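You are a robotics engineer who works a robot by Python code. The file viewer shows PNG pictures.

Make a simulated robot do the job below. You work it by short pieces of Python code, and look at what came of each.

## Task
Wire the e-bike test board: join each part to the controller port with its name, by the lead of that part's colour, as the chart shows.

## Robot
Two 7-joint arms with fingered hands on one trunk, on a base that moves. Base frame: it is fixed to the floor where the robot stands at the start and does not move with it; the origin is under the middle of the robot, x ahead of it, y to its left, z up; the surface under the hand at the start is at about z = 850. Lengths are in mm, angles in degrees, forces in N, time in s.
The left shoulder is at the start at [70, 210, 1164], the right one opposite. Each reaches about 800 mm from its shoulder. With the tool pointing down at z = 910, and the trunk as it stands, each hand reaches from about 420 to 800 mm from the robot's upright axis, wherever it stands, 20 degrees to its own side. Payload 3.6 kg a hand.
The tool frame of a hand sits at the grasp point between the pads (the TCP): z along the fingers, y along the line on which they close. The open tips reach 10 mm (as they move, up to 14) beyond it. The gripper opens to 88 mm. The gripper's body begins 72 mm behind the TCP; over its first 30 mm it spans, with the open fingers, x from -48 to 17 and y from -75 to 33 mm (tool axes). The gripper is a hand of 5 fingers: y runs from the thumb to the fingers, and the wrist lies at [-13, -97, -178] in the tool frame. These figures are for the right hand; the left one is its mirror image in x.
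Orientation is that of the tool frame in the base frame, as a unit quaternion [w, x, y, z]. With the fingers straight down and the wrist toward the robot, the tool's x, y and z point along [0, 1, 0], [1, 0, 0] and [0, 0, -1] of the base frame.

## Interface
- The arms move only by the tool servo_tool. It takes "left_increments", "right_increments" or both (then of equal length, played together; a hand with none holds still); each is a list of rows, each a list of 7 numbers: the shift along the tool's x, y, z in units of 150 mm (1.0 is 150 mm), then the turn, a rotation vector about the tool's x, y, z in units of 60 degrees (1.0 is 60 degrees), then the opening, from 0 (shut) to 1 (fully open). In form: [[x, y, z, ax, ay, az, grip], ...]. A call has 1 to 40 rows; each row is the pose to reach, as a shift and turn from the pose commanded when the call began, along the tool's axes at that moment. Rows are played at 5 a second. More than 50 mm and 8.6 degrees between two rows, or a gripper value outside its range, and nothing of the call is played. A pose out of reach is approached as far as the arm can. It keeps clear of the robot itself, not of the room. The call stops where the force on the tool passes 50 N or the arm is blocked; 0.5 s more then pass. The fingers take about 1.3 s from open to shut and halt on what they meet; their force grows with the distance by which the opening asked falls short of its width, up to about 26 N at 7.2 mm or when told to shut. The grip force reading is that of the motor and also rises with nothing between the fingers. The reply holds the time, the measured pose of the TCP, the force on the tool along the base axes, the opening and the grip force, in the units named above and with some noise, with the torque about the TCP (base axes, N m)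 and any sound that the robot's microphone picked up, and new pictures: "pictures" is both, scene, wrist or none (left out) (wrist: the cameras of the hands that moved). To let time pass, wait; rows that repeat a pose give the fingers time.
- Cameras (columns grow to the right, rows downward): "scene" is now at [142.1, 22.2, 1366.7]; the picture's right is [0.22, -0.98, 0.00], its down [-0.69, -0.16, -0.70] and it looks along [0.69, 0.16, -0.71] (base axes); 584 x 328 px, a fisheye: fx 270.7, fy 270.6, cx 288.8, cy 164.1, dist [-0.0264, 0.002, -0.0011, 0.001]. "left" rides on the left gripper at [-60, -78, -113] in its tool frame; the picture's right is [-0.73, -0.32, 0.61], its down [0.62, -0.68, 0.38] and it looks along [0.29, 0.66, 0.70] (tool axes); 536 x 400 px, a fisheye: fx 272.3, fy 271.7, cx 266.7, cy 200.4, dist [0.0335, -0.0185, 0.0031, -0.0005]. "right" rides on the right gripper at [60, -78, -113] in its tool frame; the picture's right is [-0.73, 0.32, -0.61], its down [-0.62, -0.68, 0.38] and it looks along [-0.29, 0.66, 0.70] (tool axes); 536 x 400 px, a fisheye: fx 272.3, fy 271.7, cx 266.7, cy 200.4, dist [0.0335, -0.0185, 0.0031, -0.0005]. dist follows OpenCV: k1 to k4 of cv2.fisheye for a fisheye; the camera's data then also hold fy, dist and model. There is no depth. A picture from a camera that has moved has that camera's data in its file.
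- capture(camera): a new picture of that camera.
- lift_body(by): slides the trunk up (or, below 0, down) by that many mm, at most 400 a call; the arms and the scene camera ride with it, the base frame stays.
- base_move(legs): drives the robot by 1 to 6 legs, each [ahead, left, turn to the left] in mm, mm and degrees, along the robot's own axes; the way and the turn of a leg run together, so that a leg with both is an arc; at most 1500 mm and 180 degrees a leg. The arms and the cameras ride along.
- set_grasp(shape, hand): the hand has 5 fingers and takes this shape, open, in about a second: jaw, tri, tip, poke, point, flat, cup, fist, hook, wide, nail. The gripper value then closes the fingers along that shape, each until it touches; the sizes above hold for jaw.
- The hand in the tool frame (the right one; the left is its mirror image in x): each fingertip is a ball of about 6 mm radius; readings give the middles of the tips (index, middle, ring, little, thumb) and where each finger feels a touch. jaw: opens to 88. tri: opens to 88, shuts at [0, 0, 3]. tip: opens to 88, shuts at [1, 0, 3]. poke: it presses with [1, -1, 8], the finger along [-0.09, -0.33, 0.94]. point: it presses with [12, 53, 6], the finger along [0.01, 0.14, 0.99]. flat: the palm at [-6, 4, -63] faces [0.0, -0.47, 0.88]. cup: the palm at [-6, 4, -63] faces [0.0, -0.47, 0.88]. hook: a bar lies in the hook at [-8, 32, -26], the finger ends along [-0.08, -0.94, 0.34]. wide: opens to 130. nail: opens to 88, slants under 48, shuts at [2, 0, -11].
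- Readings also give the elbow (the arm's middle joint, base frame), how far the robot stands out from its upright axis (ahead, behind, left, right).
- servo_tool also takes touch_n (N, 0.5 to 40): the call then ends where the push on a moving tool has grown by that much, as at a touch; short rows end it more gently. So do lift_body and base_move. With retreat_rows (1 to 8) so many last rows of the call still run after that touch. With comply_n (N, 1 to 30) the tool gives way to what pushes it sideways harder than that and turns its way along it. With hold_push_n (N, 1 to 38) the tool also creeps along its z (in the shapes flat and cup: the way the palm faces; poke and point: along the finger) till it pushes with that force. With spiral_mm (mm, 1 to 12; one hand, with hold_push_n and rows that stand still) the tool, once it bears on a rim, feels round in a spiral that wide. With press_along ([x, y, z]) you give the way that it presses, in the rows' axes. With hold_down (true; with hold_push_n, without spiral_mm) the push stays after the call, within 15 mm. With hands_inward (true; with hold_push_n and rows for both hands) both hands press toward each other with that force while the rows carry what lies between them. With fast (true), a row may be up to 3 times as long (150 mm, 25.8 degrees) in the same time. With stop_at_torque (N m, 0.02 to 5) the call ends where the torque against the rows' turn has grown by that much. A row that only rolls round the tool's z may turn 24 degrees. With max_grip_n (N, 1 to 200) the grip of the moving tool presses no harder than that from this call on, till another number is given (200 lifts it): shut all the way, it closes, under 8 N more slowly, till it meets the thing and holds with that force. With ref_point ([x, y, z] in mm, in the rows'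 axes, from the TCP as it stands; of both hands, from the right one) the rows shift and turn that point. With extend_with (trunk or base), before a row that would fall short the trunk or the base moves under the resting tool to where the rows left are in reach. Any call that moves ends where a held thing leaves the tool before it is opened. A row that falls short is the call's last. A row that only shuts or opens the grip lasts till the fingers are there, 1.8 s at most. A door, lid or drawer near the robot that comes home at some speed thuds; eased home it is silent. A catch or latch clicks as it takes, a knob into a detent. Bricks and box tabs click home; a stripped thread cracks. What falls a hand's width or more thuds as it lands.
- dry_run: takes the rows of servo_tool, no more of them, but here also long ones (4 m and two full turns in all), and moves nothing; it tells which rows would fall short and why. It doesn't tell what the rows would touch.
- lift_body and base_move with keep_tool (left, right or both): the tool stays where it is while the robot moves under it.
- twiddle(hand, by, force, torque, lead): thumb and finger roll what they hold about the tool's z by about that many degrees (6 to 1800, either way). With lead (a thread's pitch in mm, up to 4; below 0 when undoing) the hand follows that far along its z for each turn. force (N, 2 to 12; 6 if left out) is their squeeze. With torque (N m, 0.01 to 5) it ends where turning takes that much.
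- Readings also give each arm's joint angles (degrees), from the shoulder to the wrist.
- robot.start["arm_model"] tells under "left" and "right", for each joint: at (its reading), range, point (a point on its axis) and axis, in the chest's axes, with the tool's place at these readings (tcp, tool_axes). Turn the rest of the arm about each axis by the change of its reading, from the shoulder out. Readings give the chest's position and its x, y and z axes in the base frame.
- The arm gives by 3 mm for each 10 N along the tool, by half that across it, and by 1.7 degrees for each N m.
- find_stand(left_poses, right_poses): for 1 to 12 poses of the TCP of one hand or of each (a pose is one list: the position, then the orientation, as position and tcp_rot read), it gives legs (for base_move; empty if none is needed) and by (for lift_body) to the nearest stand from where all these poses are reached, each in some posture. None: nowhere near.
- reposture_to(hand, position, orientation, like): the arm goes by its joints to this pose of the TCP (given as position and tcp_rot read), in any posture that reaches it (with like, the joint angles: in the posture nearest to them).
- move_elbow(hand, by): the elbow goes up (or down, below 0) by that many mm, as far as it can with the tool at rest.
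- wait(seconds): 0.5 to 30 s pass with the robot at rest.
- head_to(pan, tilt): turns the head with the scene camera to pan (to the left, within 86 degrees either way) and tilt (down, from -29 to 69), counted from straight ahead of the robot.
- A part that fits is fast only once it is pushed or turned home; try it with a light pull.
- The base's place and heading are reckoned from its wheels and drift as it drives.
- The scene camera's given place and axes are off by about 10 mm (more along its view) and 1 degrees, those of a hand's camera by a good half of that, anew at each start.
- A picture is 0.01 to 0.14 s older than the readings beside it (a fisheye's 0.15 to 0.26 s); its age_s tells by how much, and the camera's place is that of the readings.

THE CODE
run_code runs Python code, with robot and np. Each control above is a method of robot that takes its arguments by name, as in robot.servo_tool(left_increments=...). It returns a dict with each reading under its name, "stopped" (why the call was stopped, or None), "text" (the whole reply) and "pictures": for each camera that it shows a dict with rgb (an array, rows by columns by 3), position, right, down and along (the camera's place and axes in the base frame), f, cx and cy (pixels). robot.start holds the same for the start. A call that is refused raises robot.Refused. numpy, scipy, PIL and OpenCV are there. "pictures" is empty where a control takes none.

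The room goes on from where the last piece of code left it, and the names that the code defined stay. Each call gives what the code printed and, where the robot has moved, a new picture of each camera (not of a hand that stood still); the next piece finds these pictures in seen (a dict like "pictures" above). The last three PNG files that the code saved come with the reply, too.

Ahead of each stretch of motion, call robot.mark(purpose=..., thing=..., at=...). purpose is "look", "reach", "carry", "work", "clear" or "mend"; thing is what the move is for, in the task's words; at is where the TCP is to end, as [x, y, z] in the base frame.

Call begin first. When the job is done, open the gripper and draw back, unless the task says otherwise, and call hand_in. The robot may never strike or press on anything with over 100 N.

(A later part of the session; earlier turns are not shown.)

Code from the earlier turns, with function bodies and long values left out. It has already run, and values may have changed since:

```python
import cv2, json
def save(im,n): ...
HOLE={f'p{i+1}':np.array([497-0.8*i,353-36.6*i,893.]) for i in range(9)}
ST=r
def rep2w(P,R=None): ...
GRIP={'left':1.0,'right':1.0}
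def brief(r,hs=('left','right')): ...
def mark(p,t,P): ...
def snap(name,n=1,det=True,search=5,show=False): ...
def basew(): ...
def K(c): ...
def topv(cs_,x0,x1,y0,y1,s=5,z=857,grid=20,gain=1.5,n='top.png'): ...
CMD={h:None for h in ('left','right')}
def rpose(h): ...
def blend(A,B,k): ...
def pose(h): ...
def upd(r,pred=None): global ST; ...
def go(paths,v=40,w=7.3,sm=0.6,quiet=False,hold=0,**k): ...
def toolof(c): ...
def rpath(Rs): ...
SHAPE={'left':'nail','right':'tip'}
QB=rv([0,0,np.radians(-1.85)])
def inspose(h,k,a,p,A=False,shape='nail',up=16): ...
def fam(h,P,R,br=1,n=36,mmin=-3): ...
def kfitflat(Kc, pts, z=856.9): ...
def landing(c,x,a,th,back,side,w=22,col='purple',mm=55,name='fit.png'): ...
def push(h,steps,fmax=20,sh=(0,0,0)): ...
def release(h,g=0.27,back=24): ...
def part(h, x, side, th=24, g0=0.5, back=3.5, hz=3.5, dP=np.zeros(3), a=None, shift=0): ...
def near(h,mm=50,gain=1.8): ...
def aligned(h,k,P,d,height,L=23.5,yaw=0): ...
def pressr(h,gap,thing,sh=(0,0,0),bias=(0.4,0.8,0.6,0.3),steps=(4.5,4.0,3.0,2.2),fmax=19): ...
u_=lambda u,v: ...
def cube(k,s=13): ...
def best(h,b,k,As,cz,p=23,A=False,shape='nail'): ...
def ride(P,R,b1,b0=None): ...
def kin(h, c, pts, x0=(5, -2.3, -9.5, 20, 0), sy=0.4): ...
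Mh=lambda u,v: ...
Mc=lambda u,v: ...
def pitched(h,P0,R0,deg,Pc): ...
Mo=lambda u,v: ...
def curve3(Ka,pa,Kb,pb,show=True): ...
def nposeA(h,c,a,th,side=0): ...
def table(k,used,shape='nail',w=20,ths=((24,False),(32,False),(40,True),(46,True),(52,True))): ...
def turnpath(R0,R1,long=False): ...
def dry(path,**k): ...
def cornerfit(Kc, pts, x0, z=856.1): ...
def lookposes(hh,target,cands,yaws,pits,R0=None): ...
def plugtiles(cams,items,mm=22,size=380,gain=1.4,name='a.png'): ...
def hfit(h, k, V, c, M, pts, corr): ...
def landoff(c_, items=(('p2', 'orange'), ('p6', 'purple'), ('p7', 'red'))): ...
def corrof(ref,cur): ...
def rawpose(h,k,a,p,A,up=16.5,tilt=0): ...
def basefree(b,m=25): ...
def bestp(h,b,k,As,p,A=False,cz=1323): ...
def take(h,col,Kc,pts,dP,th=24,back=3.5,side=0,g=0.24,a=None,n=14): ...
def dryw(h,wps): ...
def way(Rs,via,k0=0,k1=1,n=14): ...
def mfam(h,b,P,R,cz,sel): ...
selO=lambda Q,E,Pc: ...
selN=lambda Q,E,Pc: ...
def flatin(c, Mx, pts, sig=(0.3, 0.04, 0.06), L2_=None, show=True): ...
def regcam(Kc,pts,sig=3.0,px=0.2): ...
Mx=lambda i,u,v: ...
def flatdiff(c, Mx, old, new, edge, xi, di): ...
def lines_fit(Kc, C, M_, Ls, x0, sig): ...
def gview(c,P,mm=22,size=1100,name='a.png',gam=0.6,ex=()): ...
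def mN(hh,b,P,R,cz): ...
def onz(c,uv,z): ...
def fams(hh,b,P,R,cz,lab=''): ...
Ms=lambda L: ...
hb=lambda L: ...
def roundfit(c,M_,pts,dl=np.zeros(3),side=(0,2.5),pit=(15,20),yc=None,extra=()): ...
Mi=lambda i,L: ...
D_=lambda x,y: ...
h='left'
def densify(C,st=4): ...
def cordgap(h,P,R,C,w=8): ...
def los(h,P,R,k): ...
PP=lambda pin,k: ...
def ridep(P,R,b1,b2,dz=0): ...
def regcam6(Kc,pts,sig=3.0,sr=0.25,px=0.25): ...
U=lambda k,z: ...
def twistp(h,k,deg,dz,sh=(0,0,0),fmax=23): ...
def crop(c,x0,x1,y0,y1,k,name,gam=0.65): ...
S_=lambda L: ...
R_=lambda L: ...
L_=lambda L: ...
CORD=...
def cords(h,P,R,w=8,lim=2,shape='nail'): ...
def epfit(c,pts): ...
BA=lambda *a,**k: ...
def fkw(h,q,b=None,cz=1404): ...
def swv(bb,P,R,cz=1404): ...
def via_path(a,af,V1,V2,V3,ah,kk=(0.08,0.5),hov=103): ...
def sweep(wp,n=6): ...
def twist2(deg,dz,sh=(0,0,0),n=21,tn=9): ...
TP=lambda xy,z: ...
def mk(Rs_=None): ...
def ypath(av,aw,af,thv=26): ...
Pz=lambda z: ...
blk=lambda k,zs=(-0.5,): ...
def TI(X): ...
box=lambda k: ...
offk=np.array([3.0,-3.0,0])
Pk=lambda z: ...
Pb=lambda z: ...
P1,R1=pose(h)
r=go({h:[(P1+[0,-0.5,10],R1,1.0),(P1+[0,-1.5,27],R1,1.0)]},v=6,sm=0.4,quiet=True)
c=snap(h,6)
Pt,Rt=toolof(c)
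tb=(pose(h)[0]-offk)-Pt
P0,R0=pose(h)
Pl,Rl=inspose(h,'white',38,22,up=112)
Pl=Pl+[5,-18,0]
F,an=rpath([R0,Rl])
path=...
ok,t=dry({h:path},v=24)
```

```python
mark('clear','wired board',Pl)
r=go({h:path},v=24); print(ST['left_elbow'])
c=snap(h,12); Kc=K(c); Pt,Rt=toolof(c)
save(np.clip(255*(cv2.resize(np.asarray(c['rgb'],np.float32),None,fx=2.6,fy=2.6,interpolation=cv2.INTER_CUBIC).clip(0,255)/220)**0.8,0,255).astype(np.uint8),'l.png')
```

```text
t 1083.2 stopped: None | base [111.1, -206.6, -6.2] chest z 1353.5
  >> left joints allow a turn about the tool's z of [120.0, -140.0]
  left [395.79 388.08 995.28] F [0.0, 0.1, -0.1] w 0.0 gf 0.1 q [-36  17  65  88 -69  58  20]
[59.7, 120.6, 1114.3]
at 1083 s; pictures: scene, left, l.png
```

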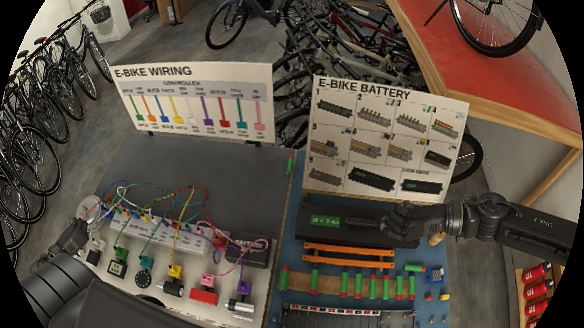

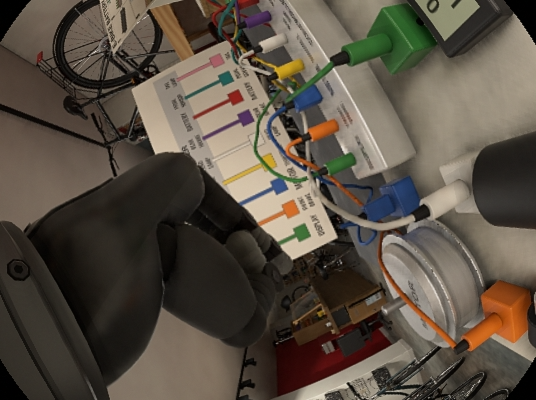

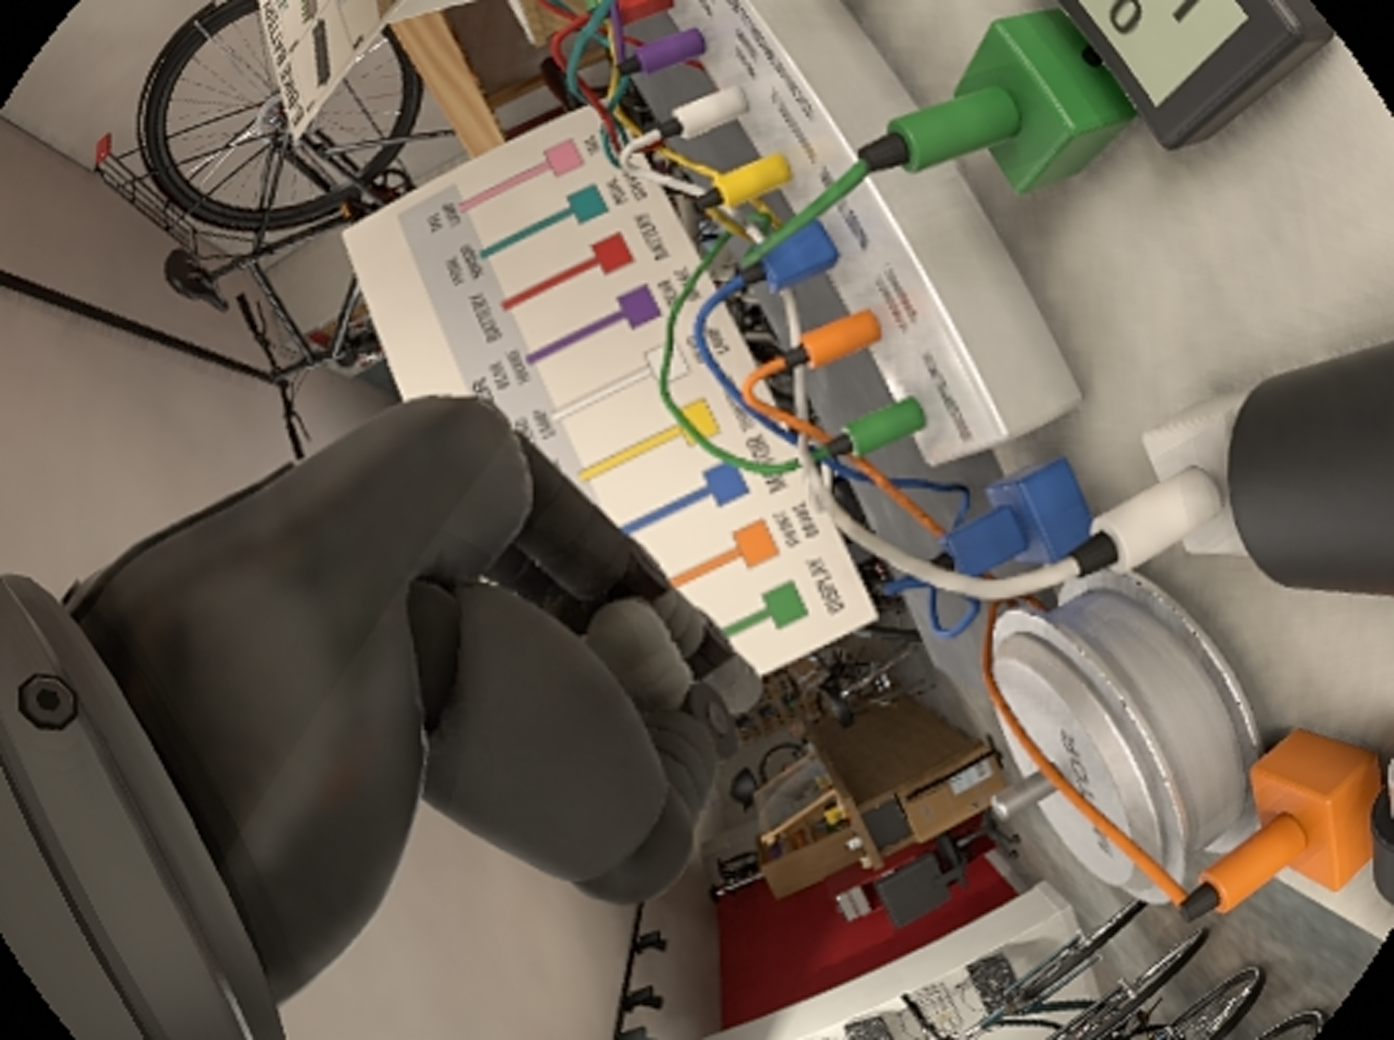

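```python
Z=lambda u,v:np.array([(u+0.5)/2.6-0.5,(v+0.5)/2.6-0.5])
tails={'green':(866,161),'white':(1076,562),'orange':(1185,908),'p1':(828,448),'p2':(785,361),'p4':(703,204),'p5':(662,133),'p6':(622,67)}
TF,Rr=regcam6(Kc,[(U(k,36),Z(*u)) for k,u in tails.items()]+[(U('green',0),Z(1000,112)),(U('orange',0),Z(1290,832))],sig=4,sr=0.4,px=0.5)
T=[]
for k in ('green','white','orange','blue','p1','p2','p3','p4','p5'):
    ex=[TI(U(k,z)) for z in (0,27.8,36)]
    if k[0]!='p': ex+=[TI(HOLE[k]+QB@[i*15,j*15,-0.3]) for i in (-1,1) for j in (-1,1)]
    gview(c,TI(U(k,14)),mm=30,size=480,name='t.png',gam=0.85,ex=ex); T.append(cv2.imread('t.png')[:,:,::-1])
save(np.vstack([np.hstack(T[i:i+3]) for i in (0,3,6)]),'t.png')
```

```text
shift [-3.36  3.45  0.04 -0.07 -0.22 -0.31] sd [0.4  0.64 0.69] res [1.23 0.5  0.45 1.85 0.91 1.79 1.16 1.34 0.2  1.39]
at 1083 s; pictures: t.png
```

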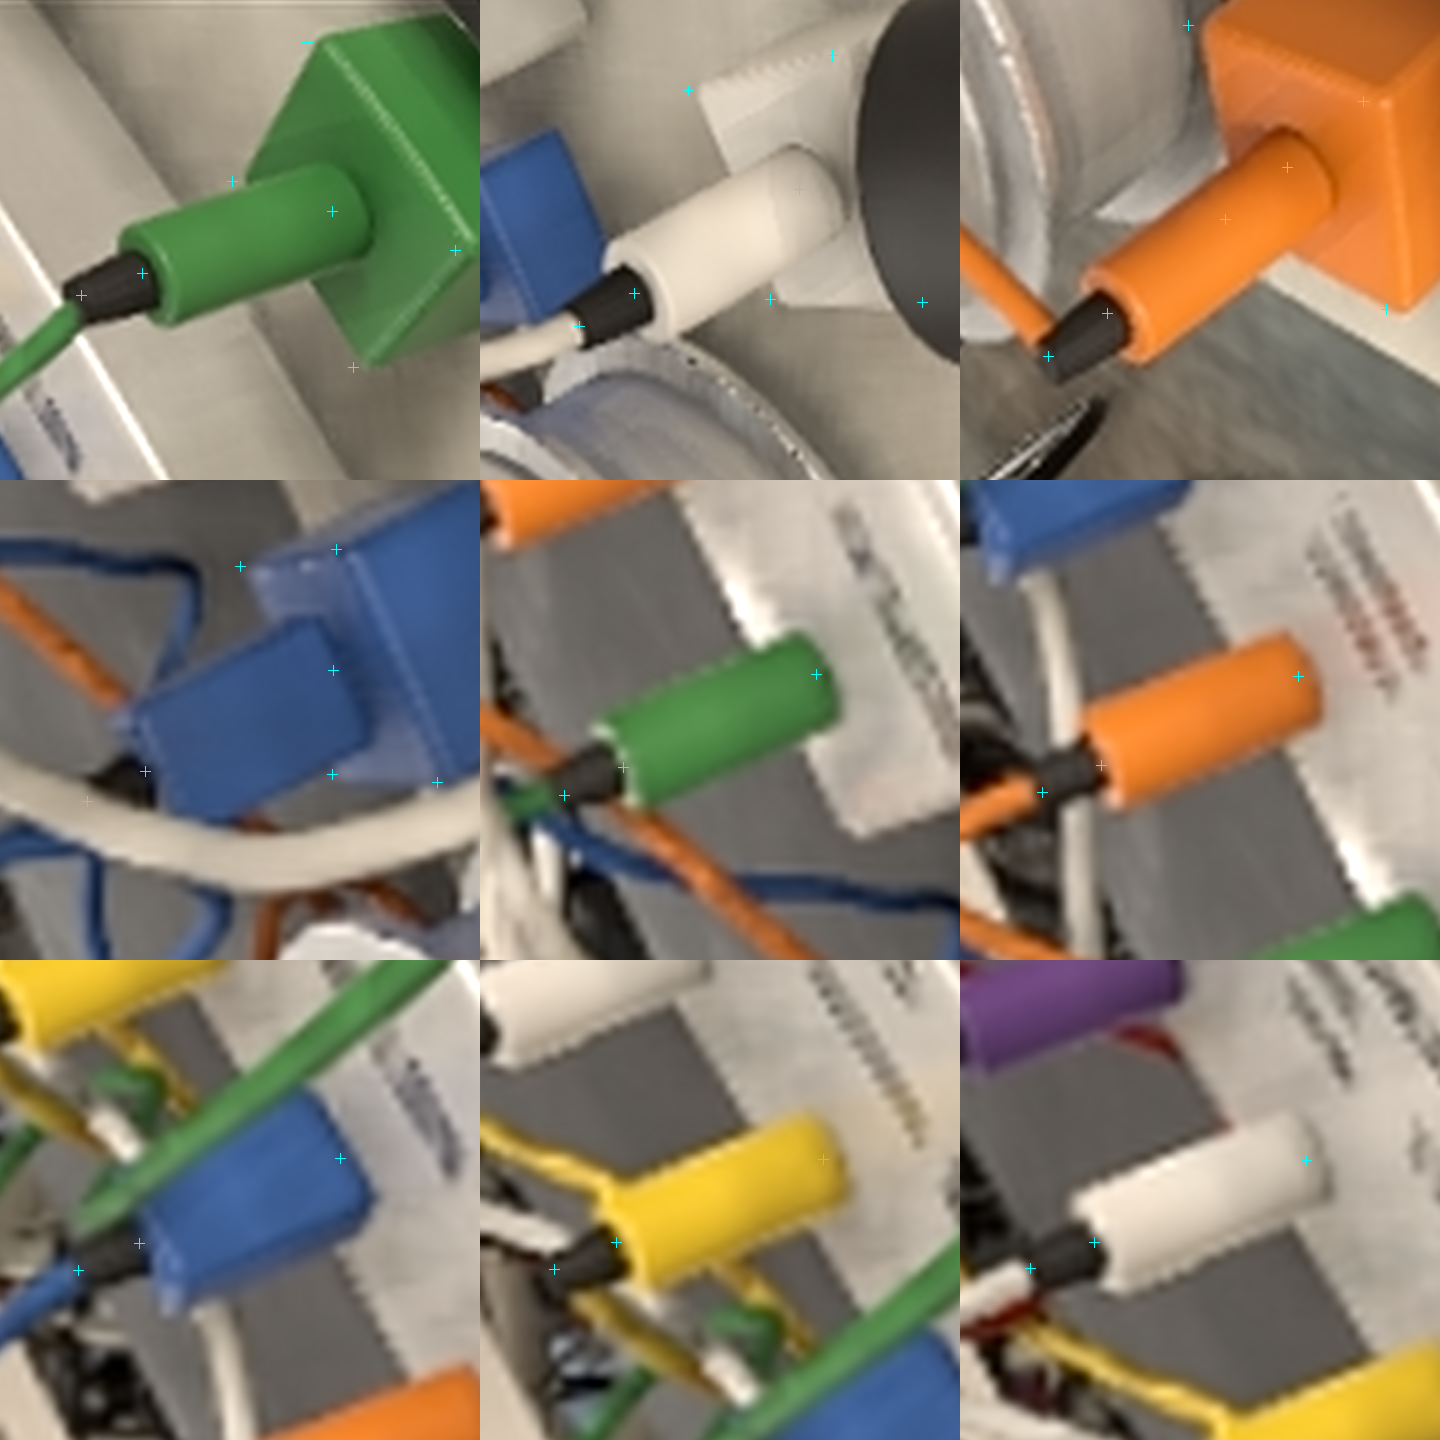

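```python
mark('clear','wired board',pose(h)[0]+[0,0,50])
r=upd(robot.lift_body(by=50))
for a in ('left','right'): CMD[a]=rpose(a)
r=upd(robot.set_grasp(shape='jaw',hand='left')); SHAPE['left']='jaw'; GRIP['left']=1.0
r=upd(robot.servo_tool(right_increments=[[0,0,0,0,0,0,1.0]])); GRIP['right']=1.0; brief(r)
cs=snap('scene',12)
save(cv2.resize(np.asarray(cs['rgb']),None,fx=2.5,fy=2.5,interpolation=cv2.INTER_CUBIC),'s.png')
topv([cs],240,860,-260,580,s=1.8,z=885,grid=100,gain=1.3)
st=robot.start['pictures']['scene']; save(cv2.resize(np.asarray(st['rgb']),None,fx=2.5,fy=2.5,interpolation=cv2.INTER_CUBIC),'start.png')
```

```text
t 1090.6 stopped: None | base [111.1, -206.6, -6.2] chest z 1402.4
  >> left_mean force [0.05, -0.05, -0.04]
  >> right_mean force [0.0, 0.0, 0.0]
  >> right joints allow a turn about the tool's z of [180.0, -110.0]
  left [ 396.26  388.5  1045.55] F [-0.4, 0.1, 0.2] w 82.0 gf 0.1 q [-36  17  65  88 -69  57  20]
  right [ 505.69 -367.27 1144.55] F [0.4, -0.3, 0.4] w 81.0 gf 0.1 q [  87   70 -120  122  -16   25    3]
at 1093 s; pictures: scene, right, left, s.png, top.png, start.png
```

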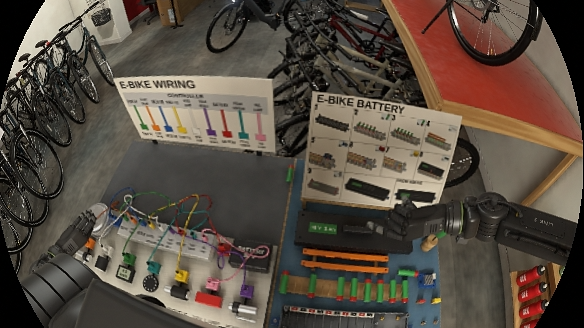

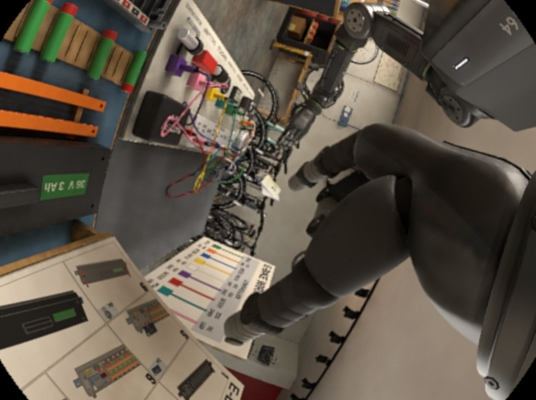

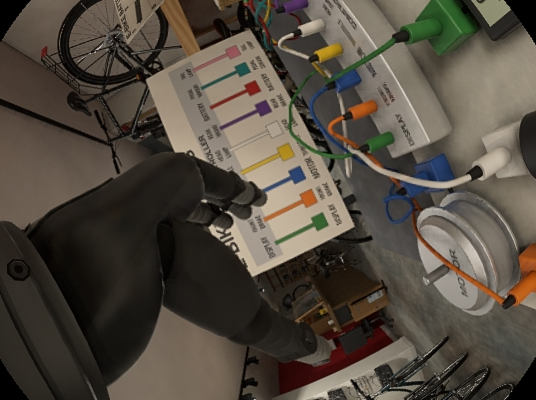

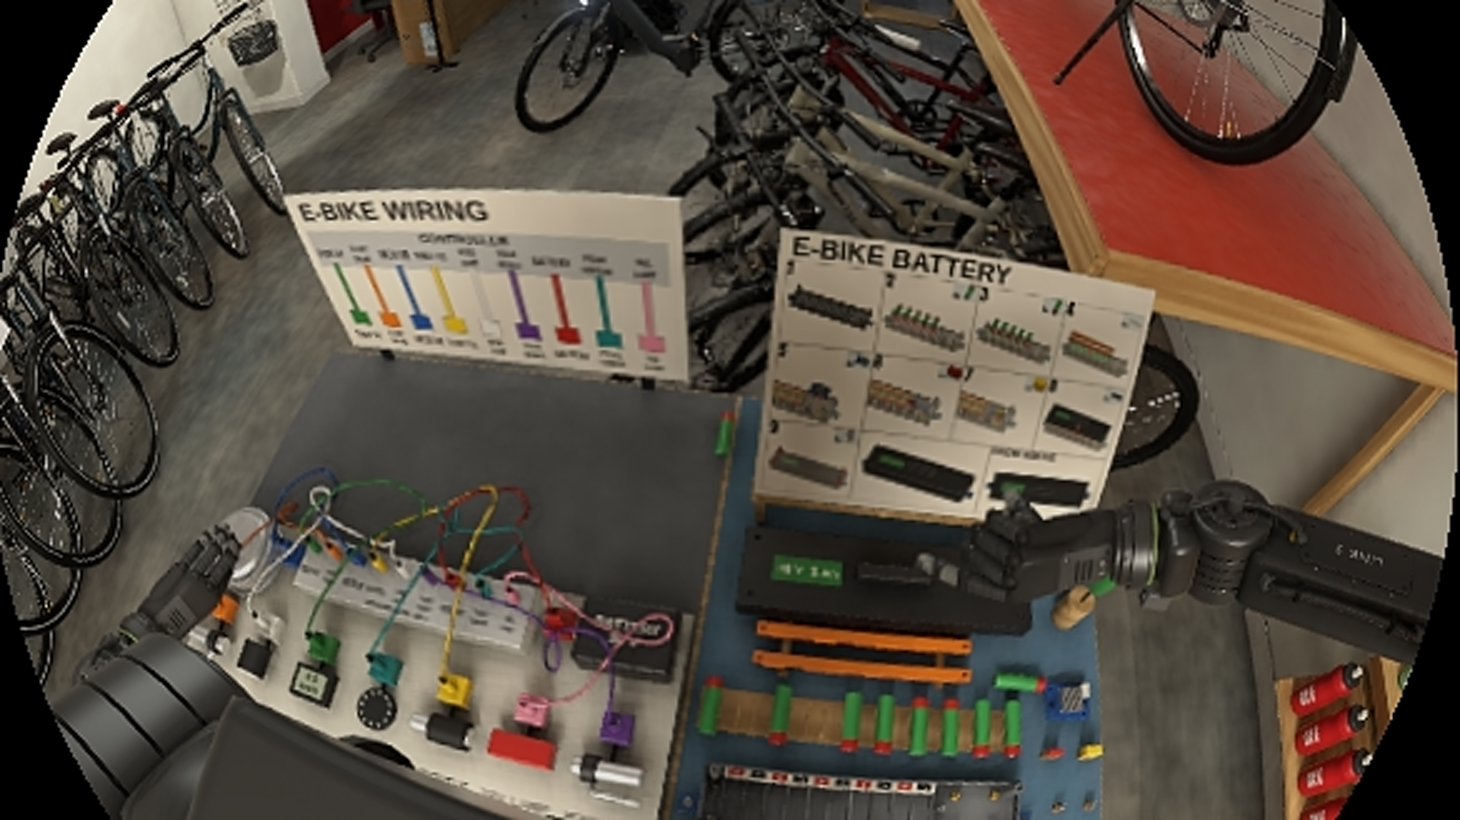

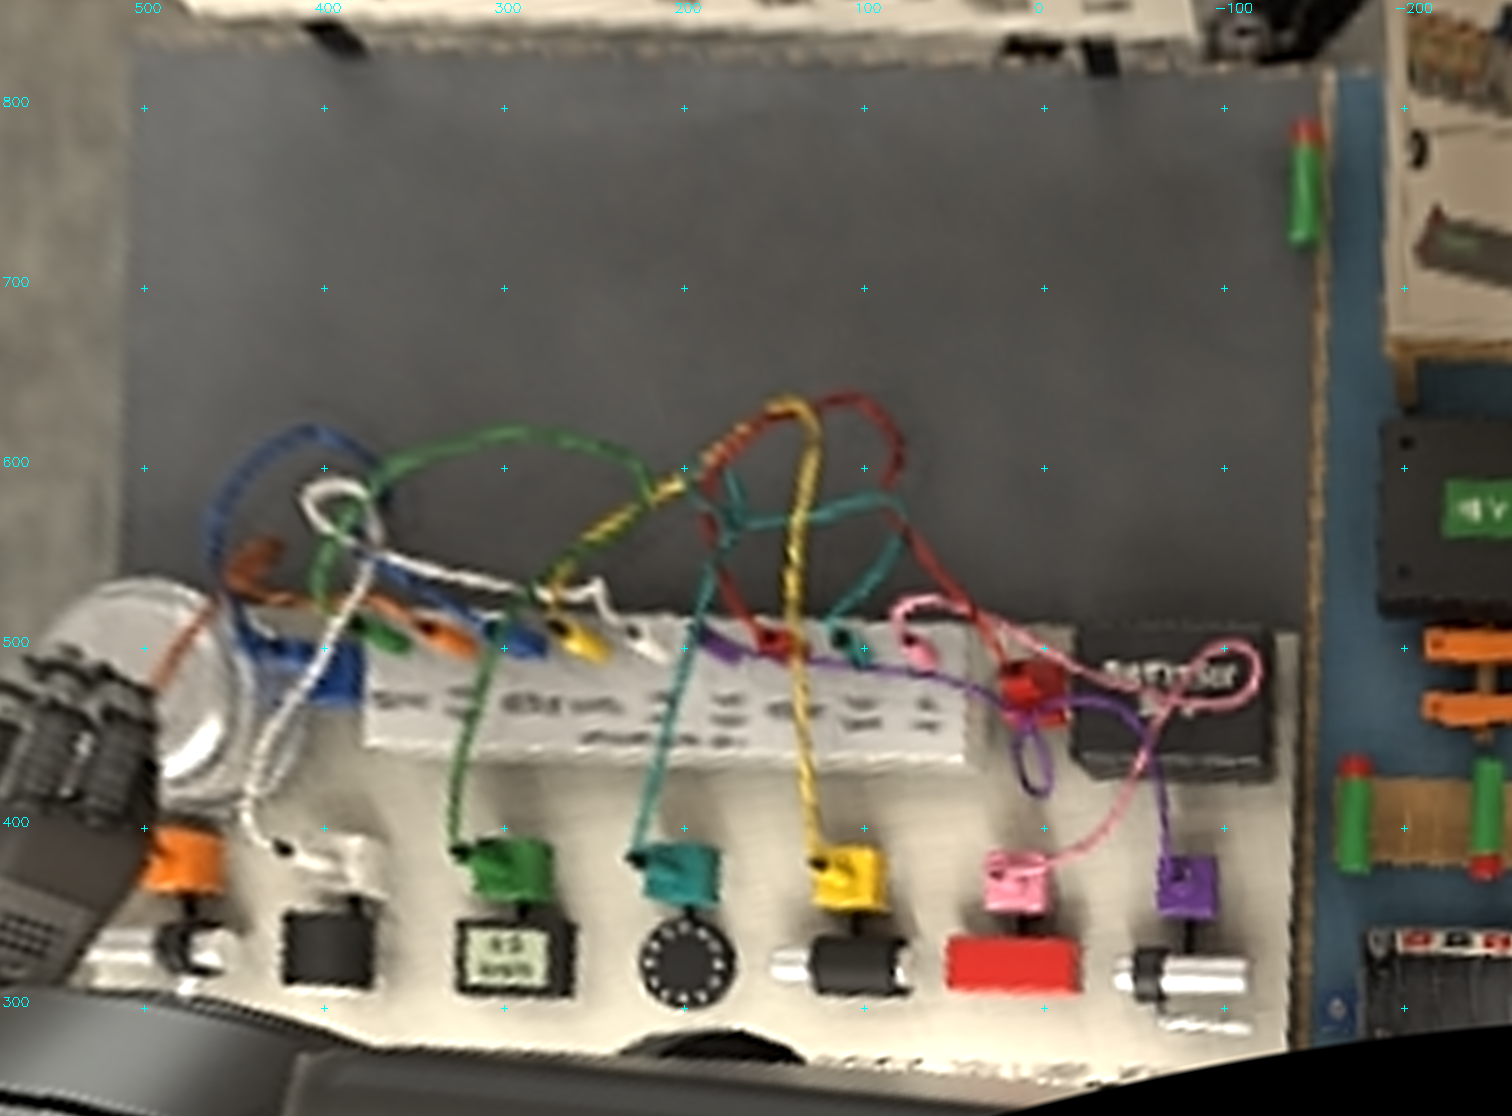

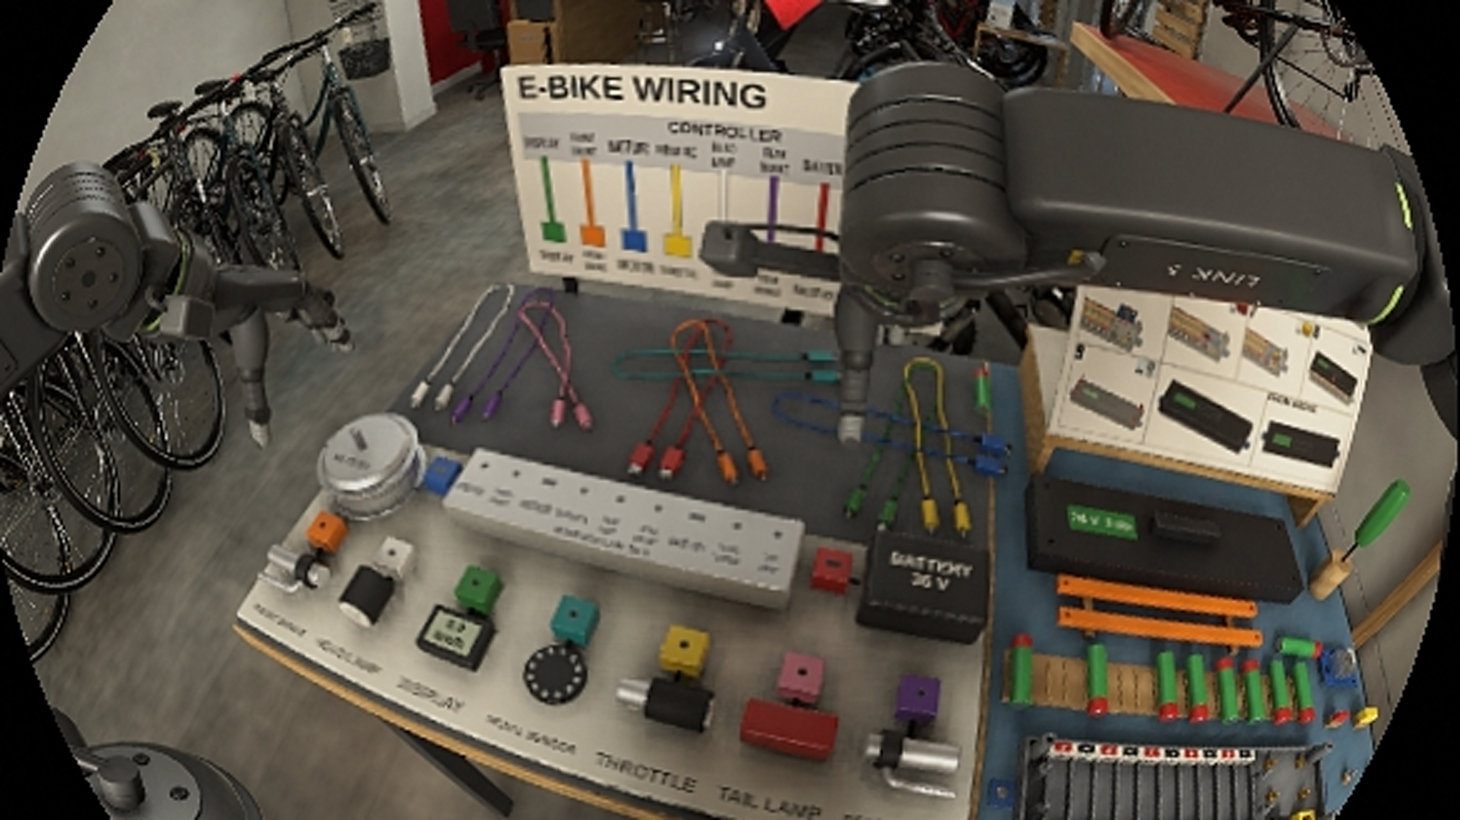

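Request:
hand_in()

```text
Handed in.
```

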